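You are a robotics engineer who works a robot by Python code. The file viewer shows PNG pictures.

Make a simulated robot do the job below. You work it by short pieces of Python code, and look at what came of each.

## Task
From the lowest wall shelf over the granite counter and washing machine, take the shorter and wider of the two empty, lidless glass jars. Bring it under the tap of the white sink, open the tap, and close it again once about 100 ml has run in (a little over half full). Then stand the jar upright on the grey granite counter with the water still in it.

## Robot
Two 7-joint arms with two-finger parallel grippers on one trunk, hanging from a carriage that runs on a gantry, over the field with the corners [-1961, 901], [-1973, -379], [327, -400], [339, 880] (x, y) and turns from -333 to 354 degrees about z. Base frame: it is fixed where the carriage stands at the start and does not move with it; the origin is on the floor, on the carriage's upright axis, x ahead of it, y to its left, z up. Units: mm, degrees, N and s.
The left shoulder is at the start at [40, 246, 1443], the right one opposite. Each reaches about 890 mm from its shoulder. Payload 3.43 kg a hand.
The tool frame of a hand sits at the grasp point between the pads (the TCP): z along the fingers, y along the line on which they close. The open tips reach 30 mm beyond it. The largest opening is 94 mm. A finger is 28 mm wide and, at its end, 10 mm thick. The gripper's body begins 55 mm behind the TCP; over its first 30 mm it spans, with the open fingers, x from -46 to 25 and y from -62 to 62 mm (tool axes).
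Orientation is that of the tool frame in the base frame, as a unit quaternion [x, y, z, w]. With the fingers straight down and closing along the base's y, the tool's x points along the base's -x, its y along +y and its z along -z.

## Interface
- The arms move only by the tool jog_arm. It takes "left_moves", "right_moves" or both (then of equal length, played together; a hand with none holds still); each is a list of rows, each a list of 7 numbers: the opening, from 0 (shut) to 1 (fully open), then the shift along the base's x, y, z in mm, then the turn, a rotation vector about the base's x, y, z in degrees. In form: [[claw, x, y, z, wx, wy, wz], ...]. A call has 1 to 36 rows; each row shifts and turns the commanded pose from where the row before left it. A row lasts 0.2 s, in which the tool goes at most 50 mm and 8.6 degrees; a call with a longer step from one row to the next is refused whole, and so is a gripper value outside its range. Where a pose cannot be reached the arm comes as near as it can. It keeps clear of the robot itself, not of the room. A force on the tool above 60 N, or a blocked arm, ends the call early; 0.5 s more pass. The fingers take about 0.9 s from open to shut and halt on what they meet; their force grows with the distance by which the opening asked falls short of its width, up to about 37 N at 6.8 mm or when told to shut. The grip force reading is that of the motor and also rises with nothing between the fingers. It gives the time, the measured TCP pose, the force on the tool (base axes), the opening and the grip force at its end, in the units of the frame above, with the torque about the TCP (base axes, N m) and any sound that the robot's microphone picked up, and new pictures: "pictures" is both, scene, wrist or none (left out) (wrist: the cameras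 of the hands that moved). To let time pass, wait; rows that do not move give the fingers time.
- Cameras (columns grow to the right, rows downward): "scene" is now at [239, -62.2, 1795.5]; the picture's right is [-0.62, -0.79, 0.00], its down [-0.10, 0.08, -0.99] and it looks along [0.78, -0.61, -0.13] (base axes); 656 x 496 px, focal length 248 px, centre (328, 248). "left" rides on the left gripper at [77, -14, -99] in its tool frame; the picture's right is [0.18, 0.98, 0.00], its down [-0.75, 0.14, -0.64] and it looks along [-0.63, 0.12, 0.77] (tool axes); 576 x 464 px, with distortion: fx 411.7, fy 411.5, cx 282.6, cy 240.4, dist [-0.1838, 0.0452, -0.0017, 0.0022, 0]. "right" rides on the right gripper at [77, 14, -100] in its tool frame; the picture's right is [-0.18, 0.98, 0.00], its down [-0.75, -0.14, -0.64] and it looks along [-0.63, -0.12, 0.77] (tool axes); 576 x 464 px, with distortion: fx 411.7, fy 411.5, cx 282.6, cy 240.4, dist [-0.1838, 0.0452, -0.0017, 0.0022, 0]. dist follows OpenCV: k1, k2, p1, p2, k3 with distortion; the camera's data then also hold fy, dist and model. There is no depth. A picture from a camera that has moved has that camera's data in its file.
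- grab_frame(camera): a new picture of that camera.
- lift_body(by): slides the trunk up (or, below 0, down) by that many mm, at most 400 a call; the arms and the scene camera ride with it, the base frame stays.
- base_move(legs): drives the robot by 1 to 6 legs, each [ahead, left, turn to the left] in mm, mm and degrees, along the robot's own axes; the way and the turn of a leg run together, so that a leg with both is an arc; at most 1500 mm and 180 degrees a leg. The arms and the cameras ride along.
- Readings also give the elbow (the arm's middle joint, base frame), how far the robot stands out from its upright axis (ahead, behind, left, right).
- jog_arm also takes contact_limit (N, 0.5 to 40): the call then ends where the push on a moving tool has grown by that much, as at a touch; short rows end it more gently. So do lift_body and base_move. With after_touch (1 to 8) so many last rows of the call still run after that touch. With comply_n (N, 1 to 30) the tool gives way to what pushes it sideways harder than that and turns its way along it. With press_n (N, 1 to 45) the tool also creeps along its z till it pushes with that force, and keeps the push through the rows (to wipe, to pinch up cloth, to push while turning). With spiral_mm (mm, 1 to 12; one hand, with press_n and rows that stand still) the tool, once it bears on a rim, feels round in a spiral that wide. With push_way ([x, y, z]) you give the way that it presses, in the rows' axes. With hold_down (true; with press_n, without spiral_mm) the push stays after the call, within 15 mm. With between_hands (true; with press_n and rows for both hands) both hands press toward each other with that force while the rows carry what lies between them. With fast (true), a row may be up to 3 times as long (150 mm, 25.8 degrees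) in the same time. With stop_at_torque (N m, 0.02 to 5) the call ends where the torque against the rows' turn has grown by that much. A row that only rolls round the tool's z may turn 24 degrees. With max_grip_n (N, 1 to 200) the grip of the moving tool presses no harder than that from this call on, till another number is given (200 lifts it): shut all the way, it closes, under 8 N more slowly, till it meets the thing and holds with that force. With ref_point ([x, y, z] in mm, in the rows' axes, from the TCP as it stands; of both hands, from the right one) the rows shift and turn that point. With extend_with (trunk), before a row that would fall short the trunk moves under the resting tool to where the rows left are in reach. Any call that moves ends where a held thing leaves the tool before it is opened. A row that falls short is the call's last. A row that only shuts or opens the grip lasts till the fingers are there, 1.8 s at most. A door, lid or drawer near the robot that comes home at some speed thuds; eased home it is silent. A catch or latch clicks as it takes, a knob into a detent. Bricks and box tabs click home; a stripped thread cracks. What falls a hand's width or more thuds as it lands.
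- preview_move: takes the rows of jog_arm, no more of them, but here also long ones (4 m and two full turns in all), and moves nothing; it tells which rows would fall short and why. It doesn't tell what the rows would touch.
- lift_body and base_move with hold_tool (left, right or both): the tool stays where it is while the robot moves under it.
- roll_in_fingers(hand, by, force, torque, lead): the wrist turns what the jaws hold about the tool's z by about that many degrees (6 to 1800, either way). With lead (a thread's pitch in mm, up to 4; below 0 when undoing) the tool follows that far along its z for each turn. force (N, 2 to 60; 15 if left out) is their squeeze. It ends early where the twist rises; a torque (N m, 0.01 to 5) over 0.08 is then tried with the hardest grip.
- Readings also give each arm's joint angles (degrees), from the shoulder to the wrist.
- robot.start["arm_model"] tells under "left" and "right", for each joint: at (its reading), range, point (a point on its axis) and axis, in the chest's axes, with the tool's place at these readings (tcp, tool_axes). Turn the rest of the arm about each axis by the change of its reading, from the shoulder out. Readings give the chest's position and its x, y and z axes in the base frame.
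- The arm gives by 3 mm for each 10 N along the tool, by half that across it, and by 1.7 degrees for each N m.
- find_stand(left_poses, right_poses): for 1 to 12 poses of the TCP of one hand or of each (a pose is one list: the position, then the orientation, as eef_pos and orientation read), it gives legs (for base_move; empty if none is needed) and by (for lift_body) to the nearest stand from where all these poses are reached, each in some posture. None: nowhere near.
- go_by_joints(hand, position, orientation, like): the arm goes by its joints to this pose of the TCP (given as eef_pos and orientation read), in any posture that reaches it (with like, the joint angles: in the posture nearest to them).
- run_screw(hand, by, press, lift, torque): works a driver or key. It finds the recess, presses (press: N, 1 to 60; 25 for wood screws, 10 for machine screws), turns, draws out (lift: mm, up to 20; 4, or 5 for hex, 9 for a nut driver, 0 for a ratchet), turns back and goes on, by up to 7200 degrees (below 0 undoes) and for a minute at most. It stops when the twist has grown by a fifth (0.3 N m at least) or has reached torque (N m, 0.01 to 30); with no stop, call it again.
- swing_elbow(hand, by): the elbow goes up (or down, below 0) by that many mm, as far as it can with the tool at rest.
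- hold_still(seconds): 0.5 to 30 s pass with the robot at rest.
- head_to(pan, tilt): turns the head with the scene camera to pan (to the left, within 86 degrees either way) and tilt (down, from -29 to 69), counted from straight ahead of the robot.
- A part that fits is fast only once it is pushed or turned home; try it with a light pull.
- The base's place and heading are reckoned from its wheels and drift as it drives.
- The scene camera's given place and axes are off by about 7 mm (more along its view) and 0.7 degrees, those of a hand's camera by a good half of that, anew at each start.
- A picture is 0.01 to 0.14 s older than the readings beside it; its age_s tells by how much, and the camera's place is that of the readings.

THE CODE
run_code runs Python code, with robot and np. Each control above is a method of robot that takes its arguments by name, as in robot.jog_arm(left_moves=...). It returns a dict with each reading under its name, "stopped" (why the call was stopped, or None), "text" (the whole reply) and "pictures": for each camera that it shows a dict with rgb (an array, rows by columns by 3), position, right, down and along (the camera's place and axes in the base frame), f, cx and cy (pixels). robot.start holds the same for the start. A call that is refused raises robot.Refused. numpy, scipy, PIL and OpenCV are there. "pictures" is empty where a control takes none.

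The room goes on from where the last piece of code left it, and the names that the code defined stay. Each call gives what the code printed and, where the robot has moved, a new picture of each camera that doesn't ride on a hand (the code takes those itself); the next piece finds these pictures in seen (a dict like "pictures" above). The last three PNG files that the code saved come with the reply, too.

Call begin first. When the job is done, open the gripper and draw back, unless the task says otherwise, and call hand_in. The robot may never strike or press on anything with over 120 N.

Request:
begin()

```text
The code runs in /workdir/runs/start0.
time_s: 0.0
left_eef_pos: [389.4, -33.9, 999.9]
left_orientation: [0.001, 1.0, 0.001, 0.0]
left_contact_force: [0.3, 0.1, 0.4]
left_wrist_torque: [0.03, -0.02, 0.02]
left_opening: 93.7
left_gripper_force: 0.0
left_joint angles: [9.1, -5.8, -39.9, 96.0, 5.1, -106.8, 35.4]
left_elbow: [121.3, 194.7, 1117.1]
right_eef_pos: [215.0, -236.9, 1000.1]
right_orientation: [0.0, 1.0, 0.0, 0.0]
right_contact_force: [0.5, -0.8, 1.1]
right_wrist_torque: [0.0, 0.0, -0.01]
right_opening: 93.8
right_gripper_force: 0.0
right_joint angles: [-34.5, 19.8, -17.2, 138.0, 32.3, -100.9, -6.4]
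right_elbow: [-117.0, -352.0, 1162.1]
trunk travel left (down, up): [-596.0, 185.0]
robot x, y, heading: [0.3, -0.4, -0.0]
stands out: [444.0, 195.0, 309.0, 424.0]
chest position: [1.0, 0.3, 1443.8]
chest axes: [[1.0, 0.0, 0.0], [0.0, 1.0, 0.0], [0.0, 0.0, 1.0]]
head pan, tilt: [-38.2, 7.3]
at 0 s; pictures: scene
```

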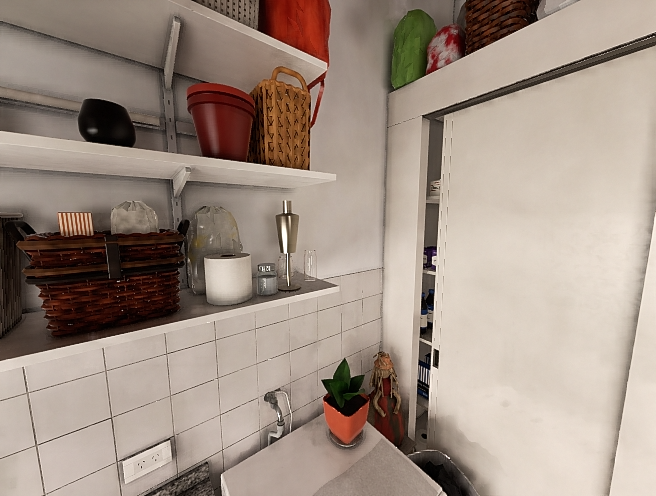

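```python
import json, PIL.Image as I
print({k:v for k,v in robot.start.items() if k not in('pictures','text')})
def save(p,name,crop=None,s=1):
    im=I.fromarray(p['rgb'] if isinstance(p,dict) else p)
    if crop: im=im.crop(crop)
    if s!=1: im=im.resize((int(im.width*s),int(im.height*s)),I.LANCZOS)
    im.save(name)
P={}
P['s0']=robot.start['pictures']['scene']
print({k:v for k,v in P['s0'].items() if k!='rgb'})
save(P['s0'],'a.png',(190,180,350,320),6)
r=robot.head_to(pan=20,tilt=25);P['s1']=r['pictures']['scene'];save(P['s1'],'b.png',s=1.5)
r=robot.head_to(pan=75,tilt=25);P['s2']=r['pictures']['scene'];save(P['s2'],'c.png',s=1.5)
r=robot.head_to(pan=-30,tilt=45);P['s3']=r['pictures']['scene']
```

```text
{'stopped': None, 'time_s': 0.0, 'left_eef_pos': [389.4, -33.9, 999.9], 'left_orientation': [0.001, 1.0, 0.001, 0.0], 'left_contact_force': [0.3, 0.1, 0.4], 'left_wrist_torque': [0.03, -0.02, 0.02], 'left_opening': 93.7, 'left_gripper_force': 0.0, 'left_joint angles': [9.1, -5.8, -39.9, 96.0, 5.1, -106.8, 35.4], 'left_elbow': [121.3, 194.7, 1117.1], 'right_eef_pos': [215.0, -236.9, 1000.1], 'right_orientation': [0.0, 1.0, 0.0, 0.0], 'right_contact_force': [0.5, -0.8, 1.1], 'right_wrist_torque': [0.0, 0.0, -0.01], 'right_opening': 93.8, 'right_gripper_force': 0.0, 'right_joint angles': [-34.5, 19.8, -17.2, 138.0, 32.3, -100.9, -6.4], 'right_elbow': [-117.0, -352.0, 1162.1], 'trunk travel left (down, up)': [-596.0, 185.0], 'robot x, y, heading': [0.3, -0.4, -0.0], 'stands out': [444.0, 195.0, 309.0, 424.0], 'chest position': [1.0, 0.3, 1443.8], 'chest axes': [[1.0, 0.0, 0.0], [0.0, 1.0, 0.0], [0.0, 0.0, 1.0]], 'head pan, tilt': [-38.2, 7.3], 'arm_model': {'left': {'at': [9.1, -5.76, -39.93, 96.04, 5.09, -106.76, 35.38], 'range': [[-66.0, 170.0], [-23.0, 147.0], [-147.0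, 147.0], [2.0, 144.0], [-84.0, 84.0], [-115.0, 115.0], [-172.0, 172.0]], 'point': [[40.0, 173.2, 0.0], [40.0, 246.2, 0.0], [56.0, 236.0, -99.8], [116.7, 192.2, -327.0], [329.6, 10.2, -275.7], [390.6, -33.1, -253.1], [390.6, -33.1, -308.1]], 'axis': [[0.0, -1.0, 0.0], [0.9874, 0.0, 0.1582], [-0.1574, 0.1004, 0.9824], [-0.646, -0.7629, -0.0255], [-0.2351, 0.1671, 0.9575], [-0.5791, -0.8153, 0.0], [0.0, 0.0, 1.0]], 'slides': [False, False, False, False, False, False, False], 'tcp': [390.6, -33.1, -443.1], 'tool_axes': [[-1.0, 0.0, 0.0], [0.0, 1.0, 0.0], [0.0, 0.0, -1.0]]}, 'right': {'at': [-34.46, 19.83, -17.19, 138.0, 32.3, -100.87, -6.42], 'range': [[-66.0, 170.0], [-23.0, 147.0], [-147.0, 147.0], [2.0, 144.0], [-84.0, 84.0], [-115.0, 115.0], [-172.0, 172.0]], 'point': [[40.0, -173.2, 0.0], [40.0, -246.2, 0.0], [-14.1, -280.7, -78.8], [-117.5, -352.4, -282.2], [138.8, -229.1, -267.9], [215.1, -237.7, -253.2], [215.0, -237.6, -308.2]], 'axis': [[0.0, -1.0, 0.0], [-0.8245, 0.0, 0.5658], [-0.5323, -0.3393, -0.7756], [0.427, -0.8987, 0.1], [0.187, -0.0205, -0.9821], [-0.1117, -0.9937, -0.0005], [-0.0004, 0.0006, -1.0]], 'slides': [False, False, False, False, False, False, False], 'tcp': [215.0, -237.5, -443.2], 'tool_axes': [[-1.0, -0.0002, 0.0004], [-0.0002, 1.0, 0.0006], [-0.0004, 0.0006, -1.0]]}}}
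{'position': array([ 239. ,  -62.2, 1795.5]), 'right': array([-0.6186, -0.7857,  0.    ]), 'down': array([-0.0994,  0.0782, -0.992 ]), 'along': array([ 0.7794, -0.6136, -0.1265]), 'f': 248.5, 'cx': 328.0, 'cy': 248.0, 'age_s': 0.032}
at 6 s; pictures: scene, a.png, b.png, c.png
```

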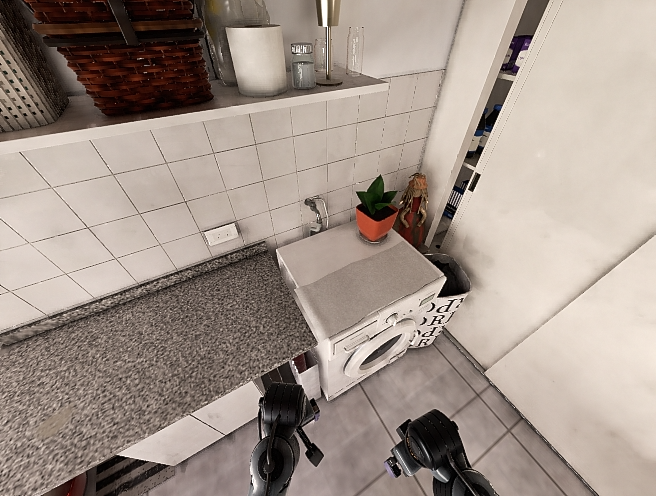

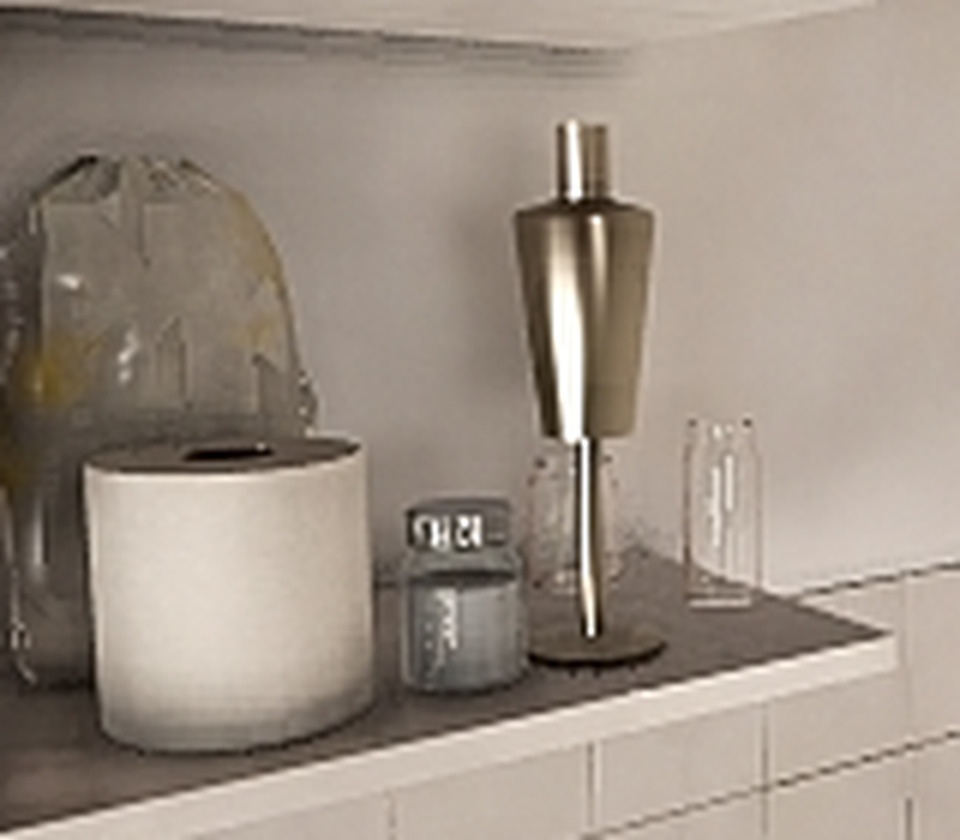

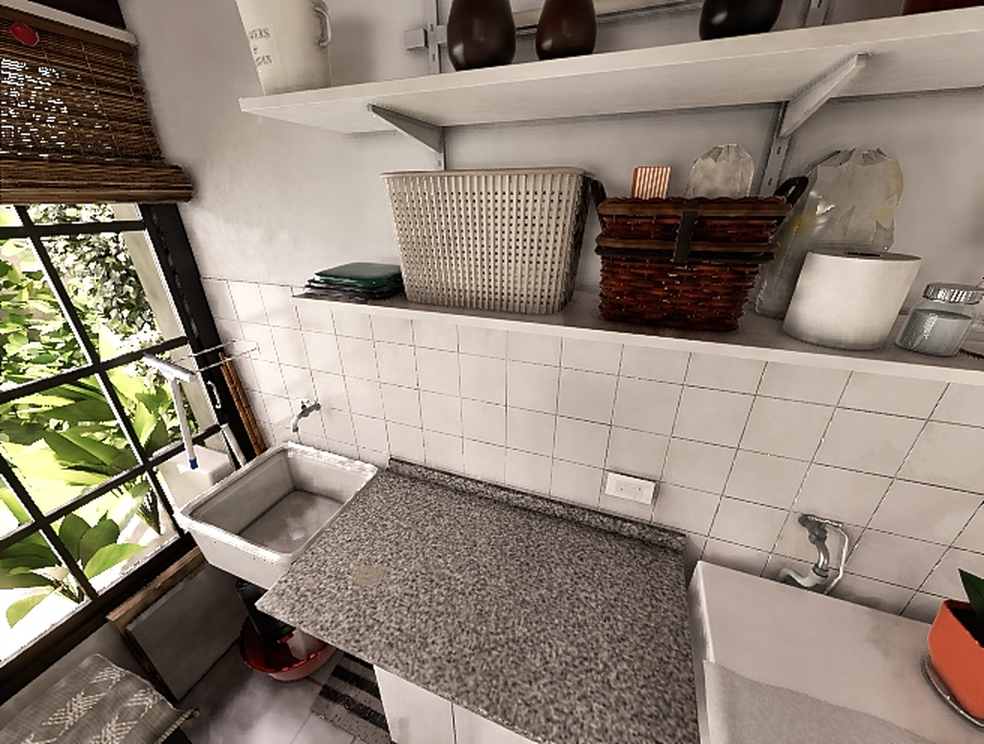

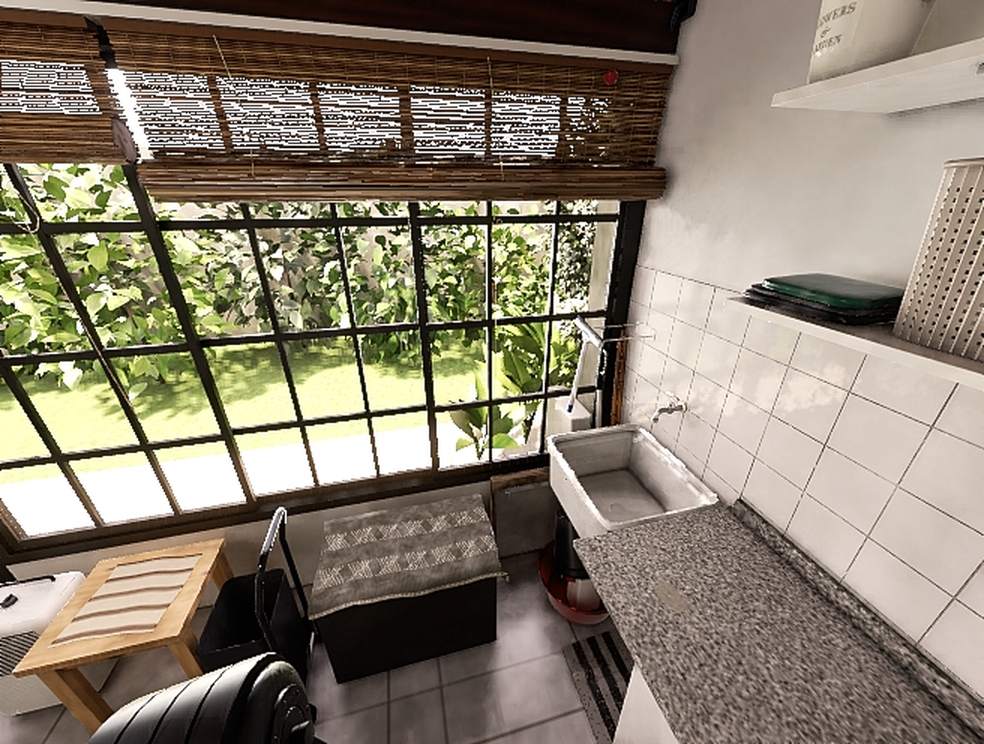

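```python
import cv2
from scipy.spatial.transform import Rotation as R
np.set_printoptions(precision=1,suppress=True)
def ray(p,u,v):
    if 'dist' in p:
        K=np.array([[p['f'],0,p['cx']],[0,p.get('fy',p['f']),p['cy']],[0,0,1]])
        x,y=cv2.undistortPointsIter(np.array([[[u,v]]],float),K,np.array(p['dist'],float),None,None,(3,50,1e-9))[0,0]
    else: x,y=(u-p['cx'])/p['f'],(v-p['cy'])/p['f']
    d=np.array(p['along'])+x*np.array(p['right'])+y*np.array(p['down'])
    return np.array(p['position'],float),d/np.linalg.norm(d)
def proj(p,X):
    X=np.atleast_2d(np.array(X,float))-p['position']
    c=np.stack([X@p['right'],X@p['down'],X@p['along']],1)
    if 'dist' in p:
        K=np.array([[p['f'],0,p['cx']],[0,p.get('fy',p['f']),p['cy']],[0,0,1]])
        return cv2.projectPoints(c,np.zeros(3),np.zeros(3),K,np.array(p['dist'],float))[0][:,0]
    return np.stack([p['cx']+p['f']*c[:,0]/c[:,2],p['cy']+p['f']*c[:,1]/c[:,2]],1)
def tri(*obs):
    A=np.zeros((3,3));b=np.zeros(3)
    for p,u,v in obs:
        o,d=ray(p,u,v);M=np.eye(3)-np.outer(d,d);A+=M;b+=M@o
    X=np.linalg.solve(A,b)
    return X,[np.round(proj(p,X)[0]-[u,v],1).tolist() for p,u,v in obs]
def onp(p,u,v,ax,val):
    o,d=ray(p,u,v);return o+d*(val-o[ax])/d[ax]
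def zoom(p,name,box,s=None,grid=True):
    x0,y0,x1,y1=box
    s=s or min(1000/(x1-x0),1000/(y1-y0))
    im=cv2.warpAffine(np.ascontiguousarray(p['rgb']),np.array([[s,0,-x0*s],[0,s,-y0*s]],float),(int((x1-x0)*s),int((y1-y0)*s)),flags=cv2.INTER_CUBIC)
    if grid:
        st=10 if x1-x0<=200 else (20 if x1-x0<=400 else 50)
        for x in range(-(-x0//st)*st,x1,st):
            X=int(round((x-x0)*s));cv2.line(im,(X,0),(X,10),(255,255,0),1);cv2.putText(im,str(x),(X-12,22),0,0.4,(0,0,255),1)
            for y in range(-(-y0//st)*st,y1,st): cv2.circle(im,(X,int(round((y-y0)*s))),1,(0,255,255),-1)
        for y in range(-(-y0//st)*st,y1,st):
            Y=int(round((y-y0)*s));cv2.line(im,(0,Y),(10,Y),(255,255,0),1);cv2.putText(im,str(y),(12,Y+4),0,0.4,(0,0,255),1)
    I.fromarray(im).save(name)
def show(r):
    for k in ['stopped','time_s','left_eef_pos','left_orientation','left_contact_force','left_opening','left_gripper_force','left_joint angles','left_elbow','right_eef_pos','right_orientation','right_contact_force','right_opening','right_gripper_force','right_joint angles','right_elbow','robot x, y, heading','chest position','stands out']:
        if k in r: print(k,r[k],end='; ')
    print()
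r=robot.lift_body(by=150);show(r)
r=robot.base_move(legs=[[0,-300,0]]);show(r)
r=robot.head_to(pan=-20,tilt=20);P['s4']=r['pictures']['scene'];print(P['s4']['position'])
zoom(P['s4'],'a.png',(200,180,400,330))
zoom(P['s0'],'b.png',(200,180,400,330))
```

```text
stopped None; time_s 7.9; left_eef_pos [390.6, -32.4, 1149.1]; left_orientation [0.001, 1.0, 0.001, 0.0]; left_contact_force [-0.1, -0.3, 0.1]; left_opening 93.7; left_gripper_force 0.0; left_joint angles [9.1, -5.7, -40.0, 96.0, 5.4, -106.7, 35.2]; left_elbow [116.5, 191.4, 1266.4]; right_eef_pos [213.8, -236.4, 1149.6]; right_orientation [0.0, 1.0, 0.0, 0.0]; right_contact_force [0.9, -0.2, -0.1]; right_opening 93.8; right_gripper_force 0.1; right_joint angles [-34.4, 19.9, -17.2, 138.0, 32.2, -100.9, -6.4]; right_elbow [-118.7, -353.8, 1312.1]; robot x, y, heading [0.3, -0.4, -0.0]; chest position [-1.2, -0.1, 1592.6]; stands out [444.0, 195.0, 309.0, 424.0]; 
stopped None; time_s 10.2; left_eef_pos [390.9, -330.5, 1149.1]; left_orientation [0.002, 1.0, 0.001, 0.0]; left_contact_force [0.8, -0.2, -0.1]; left_opening 93.7; left_gripper_force 0.0; left_joint angles [9.2, -5.7, -40.0, 96.1, 5.4, -106.8, 35.2]; left_elbow [116.8, -102.0, 1267.6]; right_eef_pos [213.4, -535.0, 1149.3]; right_orientation [0.001, 1.0, 0.0, 0.0]; right_contact_force [0.7, -0.5, 0.1]; right_opening 93.8; right_gripper_force 0.0; right_joint angles [-34.4, 19.9, -17.2, 138.1, 32.2, -101.0, -6.3]; right_elbow [-115.2, -649.7, 1307.7]; robot x, y, heading [-2.1, -300.5, -0.3]; chest position [-0.6, -296.9, 1593.0]; stands out [444.0, 195.0, 309.0, 424.0]; 
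[ 254.3 -332.  1922.3]
at 11 s; pictures: scene, a.png, b.png
```

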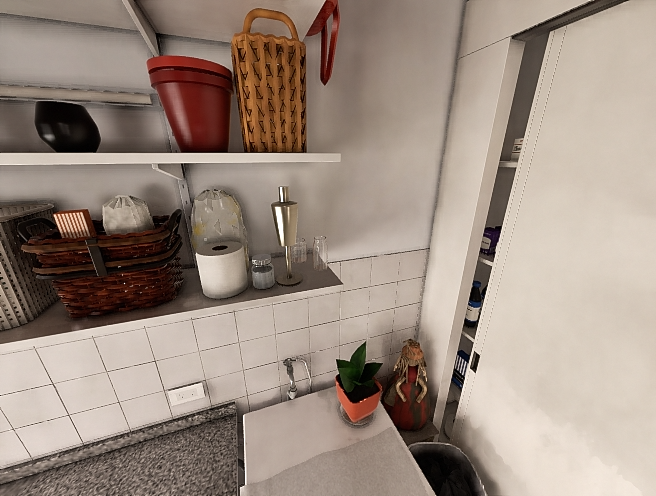

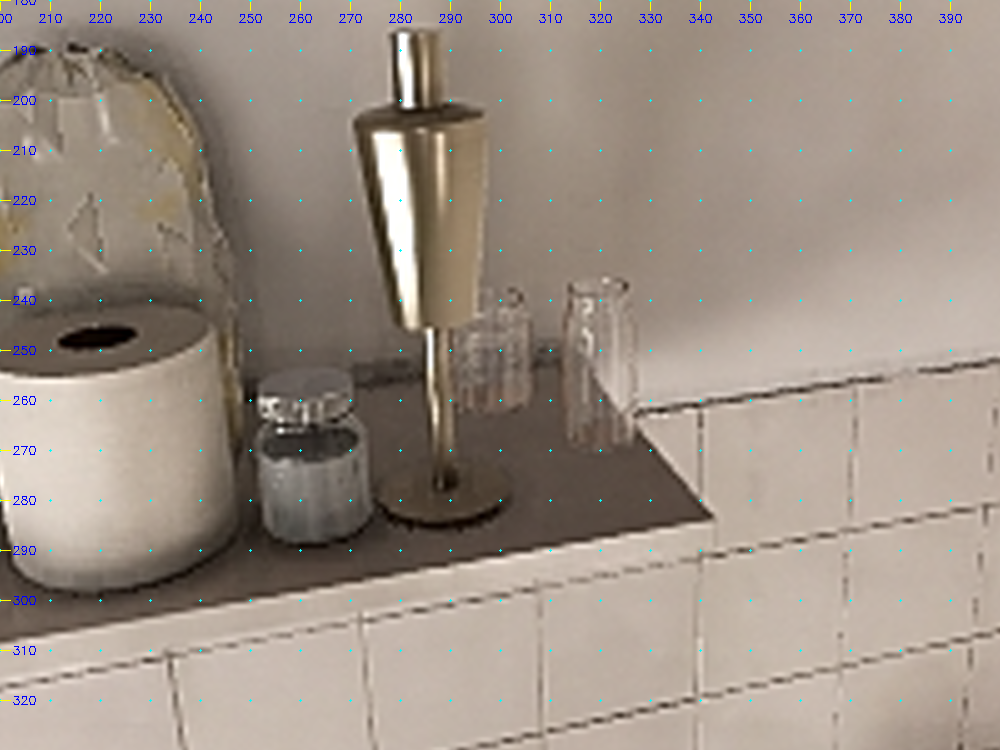

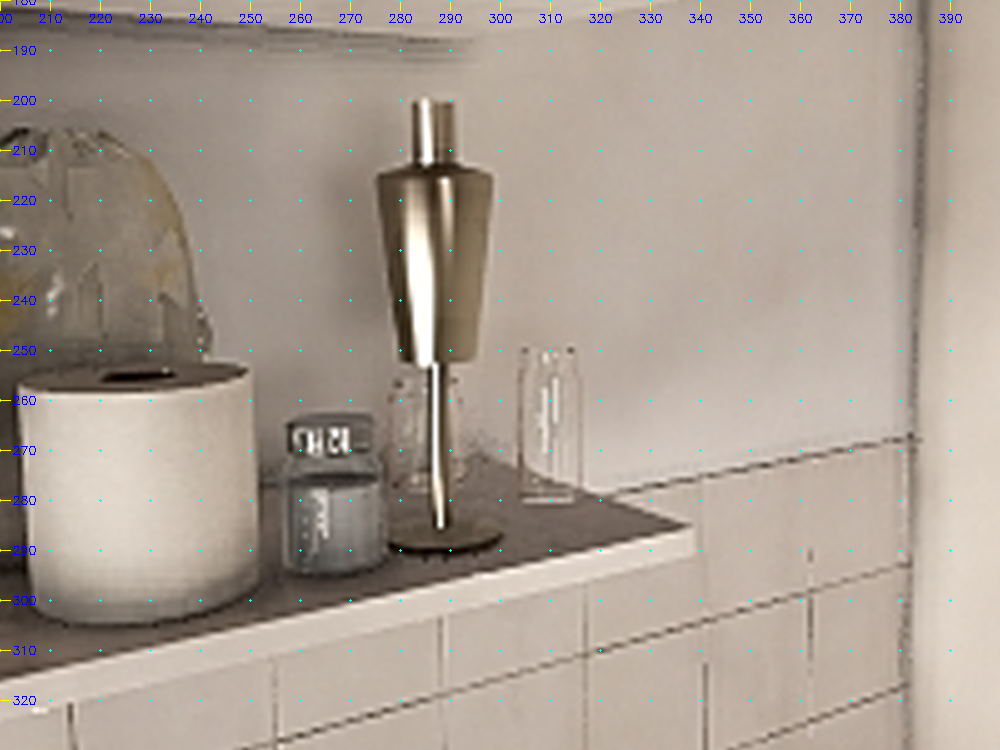

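```python
a,b=P['s4'],P['s0']
for n,o in dict(corner=((342.5,283.3),(338.5,285)),lamptop=((283,186),(286.5,199.5)),lampfoot=((288.5,277.5),(288,286)),tall_top=((319.5,237),(309.8,249.5)),tall_bot=((320,267.5),(309.8,279.5)),shortbot=((298.5,260),(285.5,277.5)),shorttop=((298.5,238.5),(285.5,255.5)),lidjar=((261,256),(266,263.5)),roll=((219.5,247.3),(227.5,255)),backcorner=((315,250.5),(297,271))).items():
    print(n,tri((a,*o[0]),(b,*o[1])))
zoom(P['s4'],'a.png',(130,330,490,496))
zoom(P['s3'],'b.png',(150,130,510,400))
```

```text
corner (array([ 871.8, -606.2, 1560.9]), [[0.1, 0.1], [-0.1, -0.1]])
lamptop (array([ 954.3, -457.1, 1848.2]), [[-0.1, -0.2], [0.1, 0.2]])
lampfoot (array([ 960.5, -458.7, 1563.8]), [[0.1, 0.2], [-0.1, -0.2]])
tall_top (array([1003.3, -577.3, 1672.9]), [[0.0, 0.0], [-0.0, -0.1]])
tall_bot (array([1012. , -581.1, 1556.6]), [[0.2, 0.3], [-0.2, -0.3]])
shortbot (array([1105.6, -527.1, 1555.1]), [[0.3, 0.5], [-0.3, -0.4]])
shorttop (array([1103.6, -529.3, 1642.5]), [[0.0, 0.1], [-0.1, -0.1]])
lidjar (array([ 955.5, -380.9, 1650.2]), [[0.0, 0.1], [-0.1, -0.1]])
roll (array([ 973.8, -272.4, 1684.9]), [[-0.0, -0.0], [0.0, 0.0]])
backcorner (array([1155.3, -609.2, 1563.4]), [[0.5, 0.9], [-0.6, -0.8]])
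at 11 s; pictures: a.png, b.png
```

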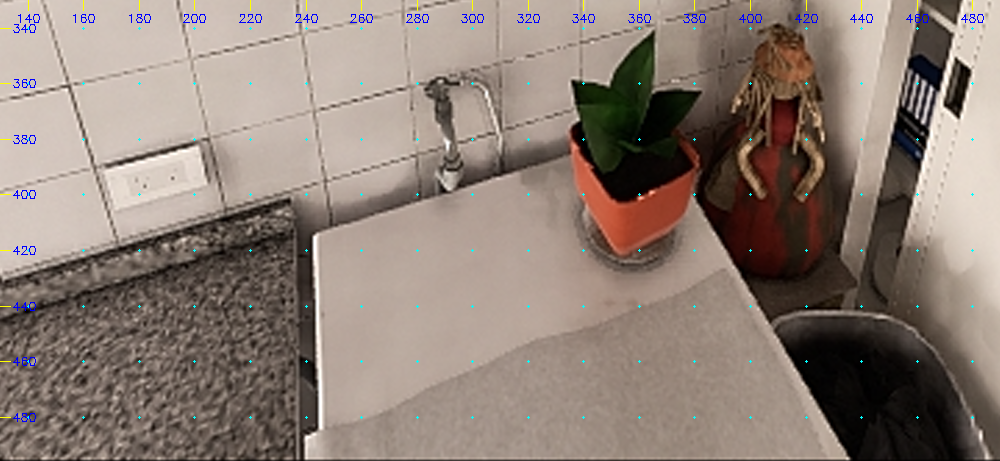

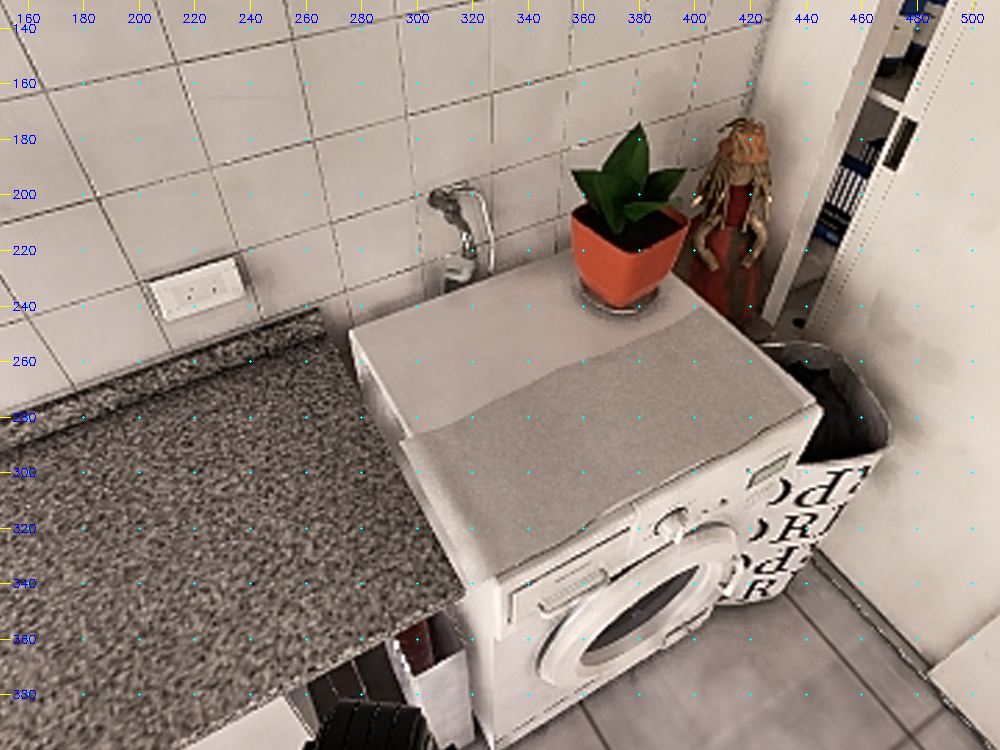

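```python
a,b,c=P['s4'],P['s0'],P['s3']
print('handle',tri((a,474.5,362),(b,435.5,358),(c,474,182)))
print('upper shelf corner',tri((a,340.5,154),(b,335.5,174)), tri((a,340.5,162),(b,335.5,181)))
print('plant tip',tri((a,365,341),(c,380,174),(b,345,358)))
print('wm back corner',tri((a,243,414),(c,276,249),(b,221,474)))
print('splash end',tri((a,235,402),(c,265,241)))
print('tile corner',tri((a,430,248),(b,383,268),(c,445,69)))
print('counter far corner',tri((P['s1'],256/1.5,604/1.5),(P['s2'],574/1.5,542/1.5)))
for z in (880,900,920): print(z,onp(c,317,344,2,z),onp(P['s1'],256/1.5,604/1.5,2,z),onp(P['s1'],388/1.5,471/1.5,2,z))
print('tap',onp(P['s1'],316/1.5,405/1.5,0,1165),onp(P['s2'],684/1.5,406/1.5,0,1165))
AM=robot.start['arm_model']
def fk(h,q,all=False):
    m=AM[h];Rm=np.eye(3);t=np.zeros(3);pts=[];axs=[]
    for i in range(7):
        p=np.array(m['point'][i]);ax=np.array(m['axis'][i]);ax=ax/np.linalg.norm(ax)
        pts.append(Rm@p+t);axs.append(Rm@ax)
        Ri=R.from_rotvec(ax*np.radians(q[i]-m['at'][i])).as_matrix()
        t=t+Rm@(p-Ri@p);Rm=Rm@Ri
    pos=Rm@np.array(m['tcp'])+t;Rt=Rm@np.array(m['tool_axes']).T
    return (pos,Rt,np.array(pts),np.array(axs)) if all else (pos,Rt)
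for h in('left','right'): print(fk(h,[0]*7,True))
r=robot.head_to(pan=-70,tilt=35);P['s5']=r['pictures']['scene']
```

```text
handle (array([  825.1, -1214.3,  1090.9]), [[-0.5, -0.2], [0.1, -0.8], [-0.0, 0.8]])
upper shelf corner (array([ 873. , -592.6, 1930.3]), [[-0.1, -0.3], [0.1, 0.2]]) (array([ 876.9, -595.2, 1910.1]), [[0.1, 0.2], [-0.1, -0.1]])
plant tip (array([1056.1, -805.4, 1135.7]), [[-0.1, 0.2], [0.3, 0.9], [-0.4, -1.2]])
wm back corner (array([1107.3, -249. ,  863.8]), [[0.1, 0.3], [-0.3, 0.3], [0.3, -1.0]])
splash end (array([1161. , -218.8,  888.9]), [[-0.2, -0.2], [0.2, 0.2]])
tile corner (array([ 1167.3, -1203.3,  1499.6]), [[-0.6, -0.2], [-0.2, -1.0], [0.5, 1.6]])
counter far corner (array([587. , 733.5, 916.7]), [[-0.1, -0.3], [-0.1, 0.3]])
880 [ 581.1 -198.   880. ] [600.5 762.4 880. ] [1119.   742.3  880. ]
900 [ 572.9 -194.3  900. ] [592.7 745.9 900. ] [1099.4  726.3  900. ]
920 [ 564.8 -190.7  920. ] [584.8 729.5 920. ] [1079.9  710.2  920. ]
tap [1165.  1062.7 1062.8] [1165.  1049.9 1077.4]
(array([  40.1,  246.1, -889.9]), array([[-1.,  0., -0.],
       [ 0.,  1., -0.],
       [ 0., -0., -1.]]), array([[  40. ,  173.2,    0. ],
       [  40. ,  246.2,    0. ],
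       [  40. ,  246.2, -101.6],
       [  71.3,  246.2, -338.7],
       [  40. ,  246.2, -621.8],
       [  40.1,  246.2, -699.9],
       [  40.1,  246.2, -754.9]]), array([[ 0., -1.,  0.],
       [ 1.,  0.,  0.],
       [-0.,  0.,  1.],
       [-0., -1.,  0.],
       [ 1., -0.,  0.],
       [-0., -1.,  0.],
       [ 0.,  0.,  1.]]))
(array([  39.8, -246.1, -890. ]), array([[-1., -0., -0.],
       [-0.,  1.,  0.],
       [ 0.,  0., -1.]]), array([[  40. , -173.2,    0. ],
       [  40. , -246.2,    0. ],
       [  40. , -246.2, -101.6],
       [  71.2, -246.2, -338.7],
       [  39.9, -246.2, -621.8],
       [  39.8, -246.2, -700. ],
       [  39.8, -246.2, -755. ]]), array([[ 0., -1.,  0.],
       [-1.,  0., -0.],
       [-0., -0., -1.],
       [-0., -1., -0.],
       [-1., -0.,  0.],
       [ 0., -1., -0.],
       [-0.,  0., -1.]]))
at 13 s; pictures: scene
```

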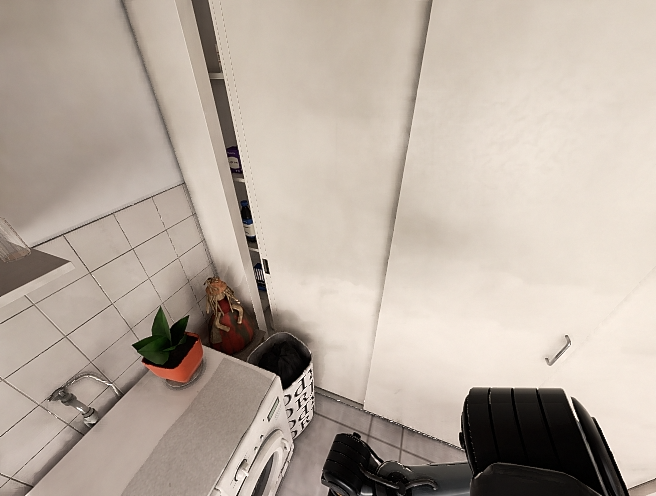

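```python
r=robot.base_move(legs=[[150,1100,0]]);show(r)
r=robot.head_to(pan=15,tilt=40);P['t1']=r['pictures']['scene'];print(P['t1']['position'])
uv=proj(P['t1'],[1165,1056,1070])[0];print(uv)
u,v=uv.astype(int)
zoom(P['t1'],'a.png',(u-50,v-40,u+50,v+40))
```

```text
stopped None; time_s 18.9; left_eef_pos [550.1, 747.6, 1150.4]; left_orientation [0.007, 1.0, 0.0, 0.0]; left_contact_force [0.3, -0.6, -1.2]; left_opening 93.7; left_gripper_force 0.0; left_joint angles [9.2, -5.7, -40.0, 96.1, 5.4, -106.8, 35.2]; left_elbow [282.4, 977.5, 1267.0]; right_eef_pos [373.9, 545.8, 1150.8]; right_orientation [0.007, 1.0, 0.0, 0.0]; right_contact_force [-0.4, 0.1, 0.0]; right_opening 93.8; right_gripper_force 0.0; right_joint angles [-34.4, 19.9, -17.2, 138.1, 32.2, -101.0, -6.3]; right_elbow [40.0, 434.1, 1309.2]; robot x, y, heading [159.5, 785.7, -0.8]; chest position [160.7, 786.6, 1591.7]; stands out [444.0, 195.0, 310.0, 424.0]; 
[ 409.6  806.5 1888.5]
[315.5 273.2]
at 21 s; pictures: scene, a.png
```

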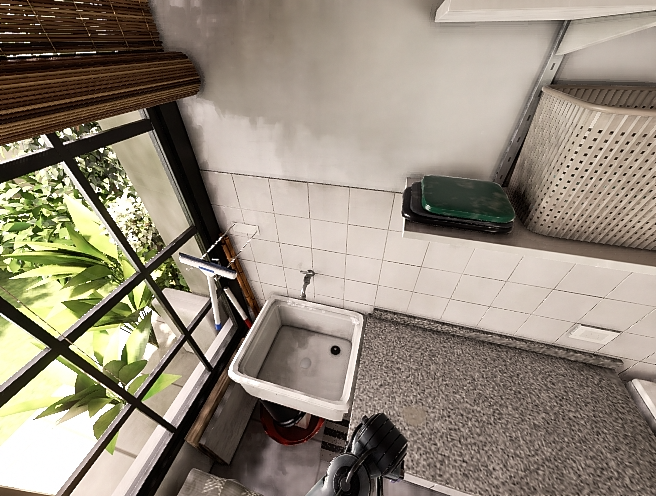

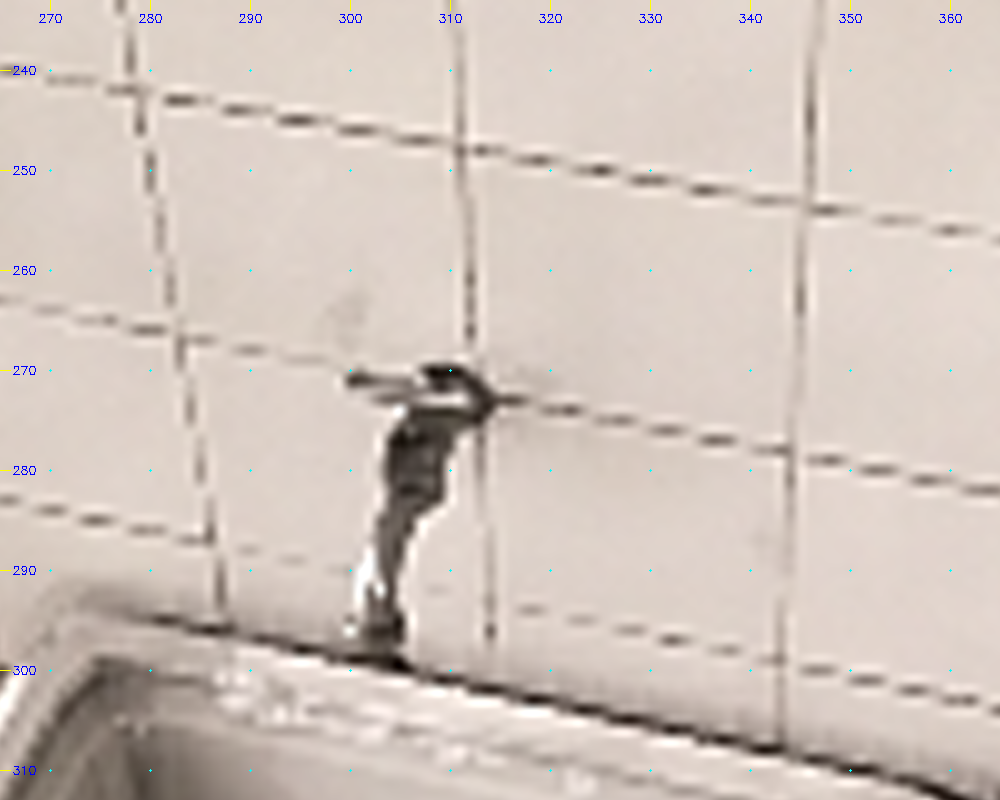

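```python
S={'r':r}
def ori(yaw,tilt,roll=0):
    y,t=np.radians([yaw,tilt])
    z=np.array([np.cos(t)*np.cos(y),np.cos(t)*np.sin(y),-np.sin(t)]);yy=np.array([-np.sin(y),np.cos(y),0])
    return R.from_matrix(np.stack([np.cross(yy,z),yy,z],1))*R.from_euler('z',roll,degrees=True)
def upd(r): S['r']=r;return r
def pose(h):
    r=S['r'];return np.array(r[h+'_eef_pos'],float),R.from_quat(r[h+'_orientation'])
CL={'left':1.0,'right':1.0}
def mkrows(p0,R0,p1,R1,claw,step=30,astep=6,ease=True):
    d=np.array(p1,float)-p0;w=(R1*R0.inv()).as_rotvec(degrees=True)
    n=max(1,int(np.ceil(max(np.linalg.norm(d)/step,np.linalg.norm(w)/astep))))
    wt=np.ones(n)
    if ease and n>=3: wt=np.r_[.33,.67,np.ones(n-2),.67,.33]
    wt=wt/wt.sum()
    return [[claw,*(d*k).tolist(),*(w*k).tolist()] for k in wt]
def brief(r,h):
    print(h,'t',r['time_s'],'stop',r['stopped'],'pos',r[h+'_eef_pos'],'q',r[h+'_orientation'],'F',r[h+'_contact_force'],'T',r[h+'_wrist_torque'],'open',r[h+'_opening'],'g',r[h+'_gripper_force'],'J',r[h+'_joint angles'],'el',r[h+'_elbow'])
    ex=[l for l in r['text'].split('\n') if not l.startswith(('left_','right_','time_s','trunk travel','robot x','stands out','chest','head pan'))]
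    if ex: print('   ',ex)
def go(h,p=None,Rt=None,claw=None,step=30,astep=6,quiet=False,**kw):
    p0,R0=pose(h)
    if claw is not None: CL[h]=claw
    rows=mkrows(p0,R0,p0 if p is None else p,R0 if Rt is None else Rt,CL[h],step,astep)
    for i in range(0,len(rows),36):
        r=upd(robot.jog_arm(**{h+'_moves':rows[i:i+36]},**kw))
        if r['stopped']: break
    if not quiet or r['stopped']: brief(r,h)
    return r
def prev(h,p,Rt):
    p0,R0=pose(h);rows=mkrows(p0,R0,p,Rt,CL[h],45,8,False)
    print(robot.preview_move(**{h+'_moves':rows})['text'])
def cam(c,key=None):
    p=robot.grab_frame(camera=c)['pictures'][c]
    if key:P[key]=p
    return p
r=upd(robot.lift_body(by=-120))
go('left',[620,950,1150],ori(0,75))
r=upd(robot.base_move(legs=[[120,30,0]]));show(r)
prev('left',[900,1060,1130],ori(0,55))
save(cam('left'),'a.png')
```

```text
left t 25.6 stop None pos [610.4, 922.2, 1132.1] q [0.001, 0.994, -0.003, 0.111] F [0.1, 0.2, -0.8] T [0.0, 0.01, 0.0] open 93.7 g 0.0 J [5.2, -3.2, -12.4, 118.7, -12.1, -112.5, 23.8] el [268.3, 1006.2, 1137.9]
    ["left hand out of reach, approached as far as the arm can: row 9 (row 9: the arm would meet the robot's body; short by 8.0 mm and 0.0 degrees)", "left joints allow a turn about the tool's z of: [0.0, -170.0]"]
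stopped None; time_s 27.1; left_eef_pos [732.9, 949.8, 1131.5]; left_orientation [0.0, 0.994, -0.002, 0.111]; left_contact_force [0.0, -0.6, -0.4]; left_opening 93.7; left_gripper_force 0.0; left_joint angles [5.3, -3.1, -12.5, 118.6, -12.1, -112.5, 24.0]; left_elbow [388.7, 1036.3, 1139.7]; right_eef_pos [496.3, 575.4, 1030.6]; right_orientation [0.007, 1.0, 0.0, -0.001]; right_contact_force [-0.3, 0.5, -0.9]; right_opening 93.8; right_gripper_force 0.0; right_joint angles [-34.4, 19.8, -17.1, 138.1, 32.0, -101.0, -6.2]; right_elbow [164.0, 464.0, 1190.7]; robot x, y, heading [284.2, 815.3, -0.6]; chest position [284.2, 814.1, 1472.6]; stands out [479.0, 195.0, 307.0, 423.0]; 
every row is in reach
at 27 s; pictures: scene, a.png
```

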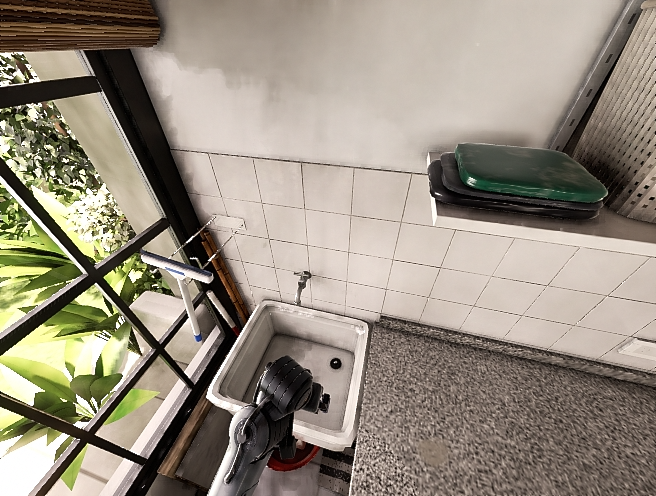

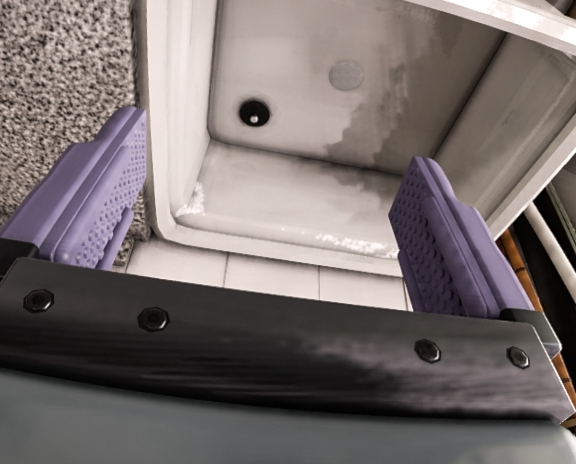

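```python
def flip(p):
    return p['rgb'][::-1,::-1]
go('left',[930,1060,1110],ori(0,40),contact_limit=None) if False else None
prev('left',[940,1060,1110],ori(0,40))
go('left',[940,1060,1110],ori(0,40))
p=cam('left','L1');print({k:v for k,v in p.items() if k!='rgb'})
save(p,'a.png',s=1.6)
```

```text
every row is in reach
left t 29.6 stop None pos [940.2, 1061.0, 1109.4] q [0.0, 0.906, 0.002, 0.423] F [0.3, -0.3, 0.0] T [0.01, 0.01, 0.0] open 93.7 g 0.1 J [15.3, 11.9, -8.3, 93.4, -7.9, -57.1, 20.6] el [447.0, 1124.1, 1158.6]
    ["left joints allow a turn about the tool's z of: [310.0, -70.0]"]
{'position': array([ 813.9, 1046. , 1115.2]), 'right': array([-0.1,  1. , -0.1]), 'down': array([-0. ,  0.1,  1. ]), 'along': array([ 1. ,  0.1, -0. ]), 'f': 411.7, 'cx': 282.6, 'cy': 240.4, 'fy': 411.5, 'dist': array([-0.2,  0. , -0. ,  0. ,  0. ]), 'model': 'radial', 'age_s': 0.039}
at 30 s; pictures: scene, a.png
```

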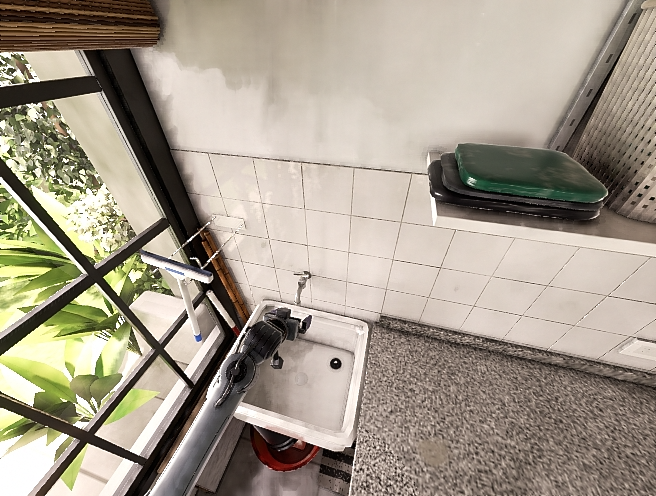

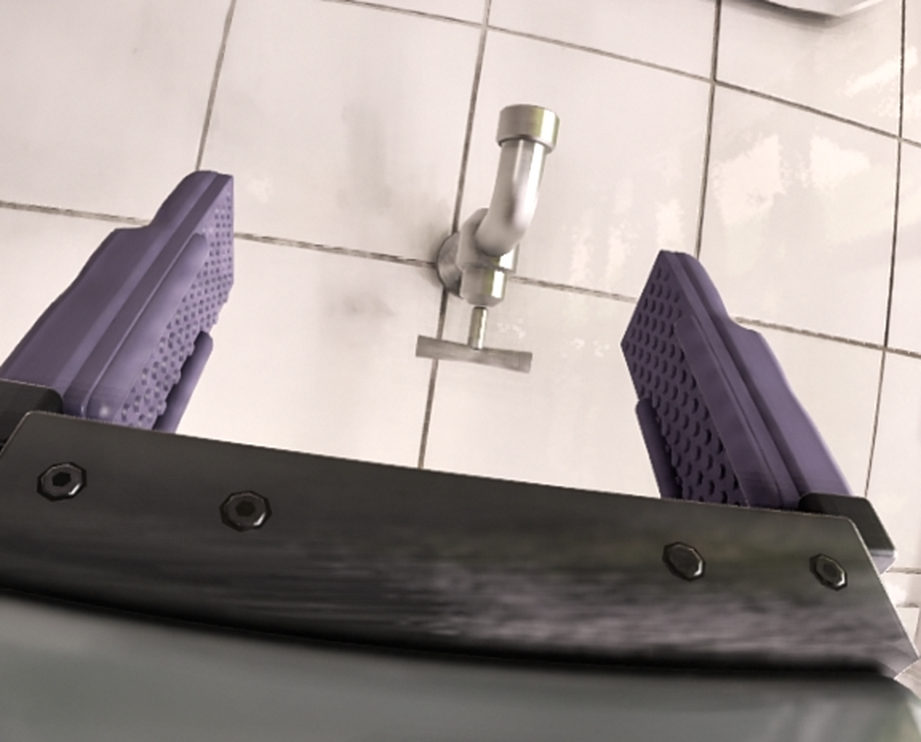

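```python
zoom(P['L1'],'a.png',(240,50,380,250))
prev('left',[1010,980,1100],ori(45,40))
go('left',[1010,980,1100],ori(45,40))
p=cam('left','L2');save(p,'b.png',s=1.6)
```

```text
every row is in reach
left t 32.0 stop None pos [1010.8, 979.2, 1101.0] q [-0.345, 0.839, 0.16, 0.39] F [0.5, 0.4, 0.2] T [-0.03, 0.01, 0.01] open 93.7 g 0.1 J [49.7, -4.7, -49.0, 39.1, 49.0, -67.5, 38.6] el [596.5, 1005.5, 1270.6]
    ["left joints allow a turn about the tool's z of: [360.0, -170.0]"]
at 32 s; pictures: scene, a.png, b.png
```

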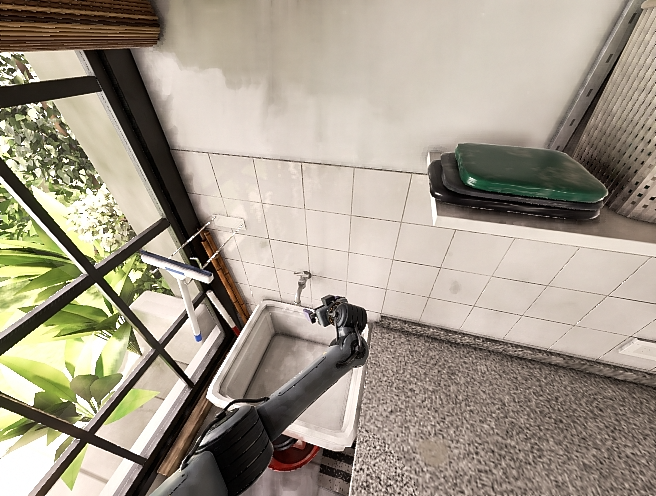

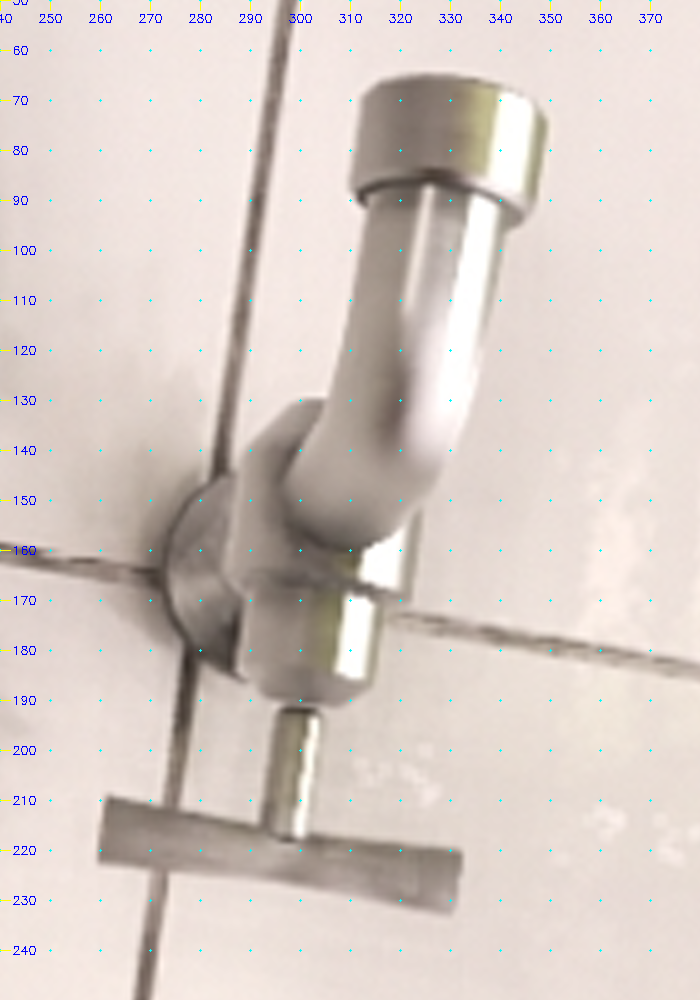

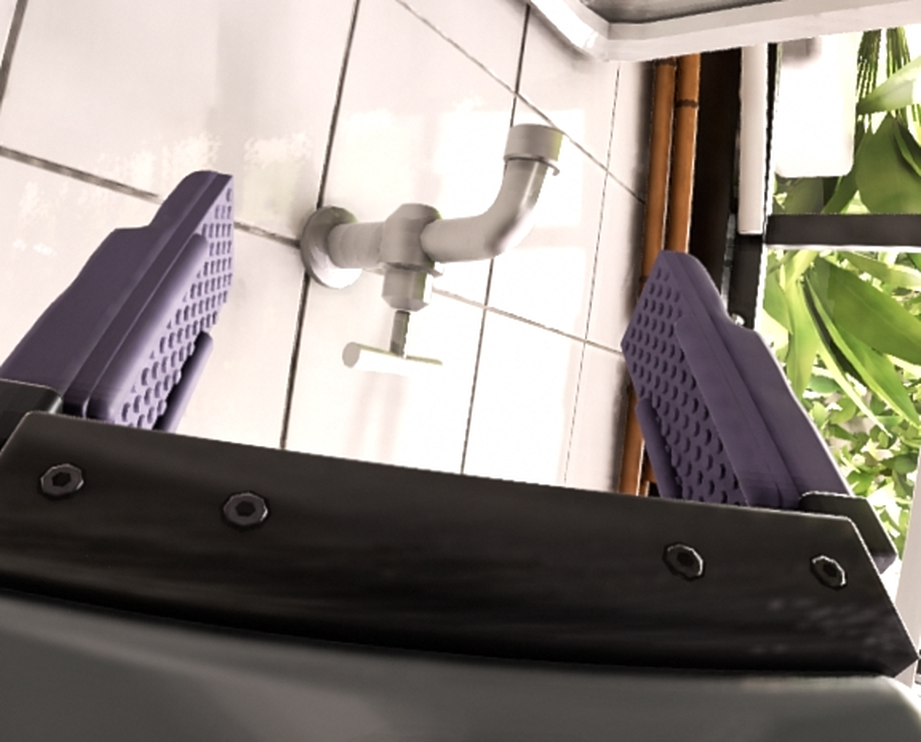

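```python
zoom(P['L2'],'a.png',(175,60,375,250))
go('left',[985,1130,1100],ori(-30,40))
p=cam('left','L3');save(p,'b.png',s=1.6)
zoom(P['L3'],'c.png',(200,40,400,260))
```

```text
left t 35.5 stop None pos [984.4, 1130.4, 1099.6] q [0.234, 0.876, -0.109, 0.408] F [0.0, 0.5, 0.0] T [0.0, -0.01, 0.0] open 93.7 g 0.0 J [32.2, 19.0, 8.5, 62.8, -56.4, -36.3, 16.9] el [524.2, 1172.6, 1219.7]
    ["left joints allow a turn about the tool's z of: [280.0, -360.0]"]
at 35 s; pictures: scene, a.png, b.png, c.png
```

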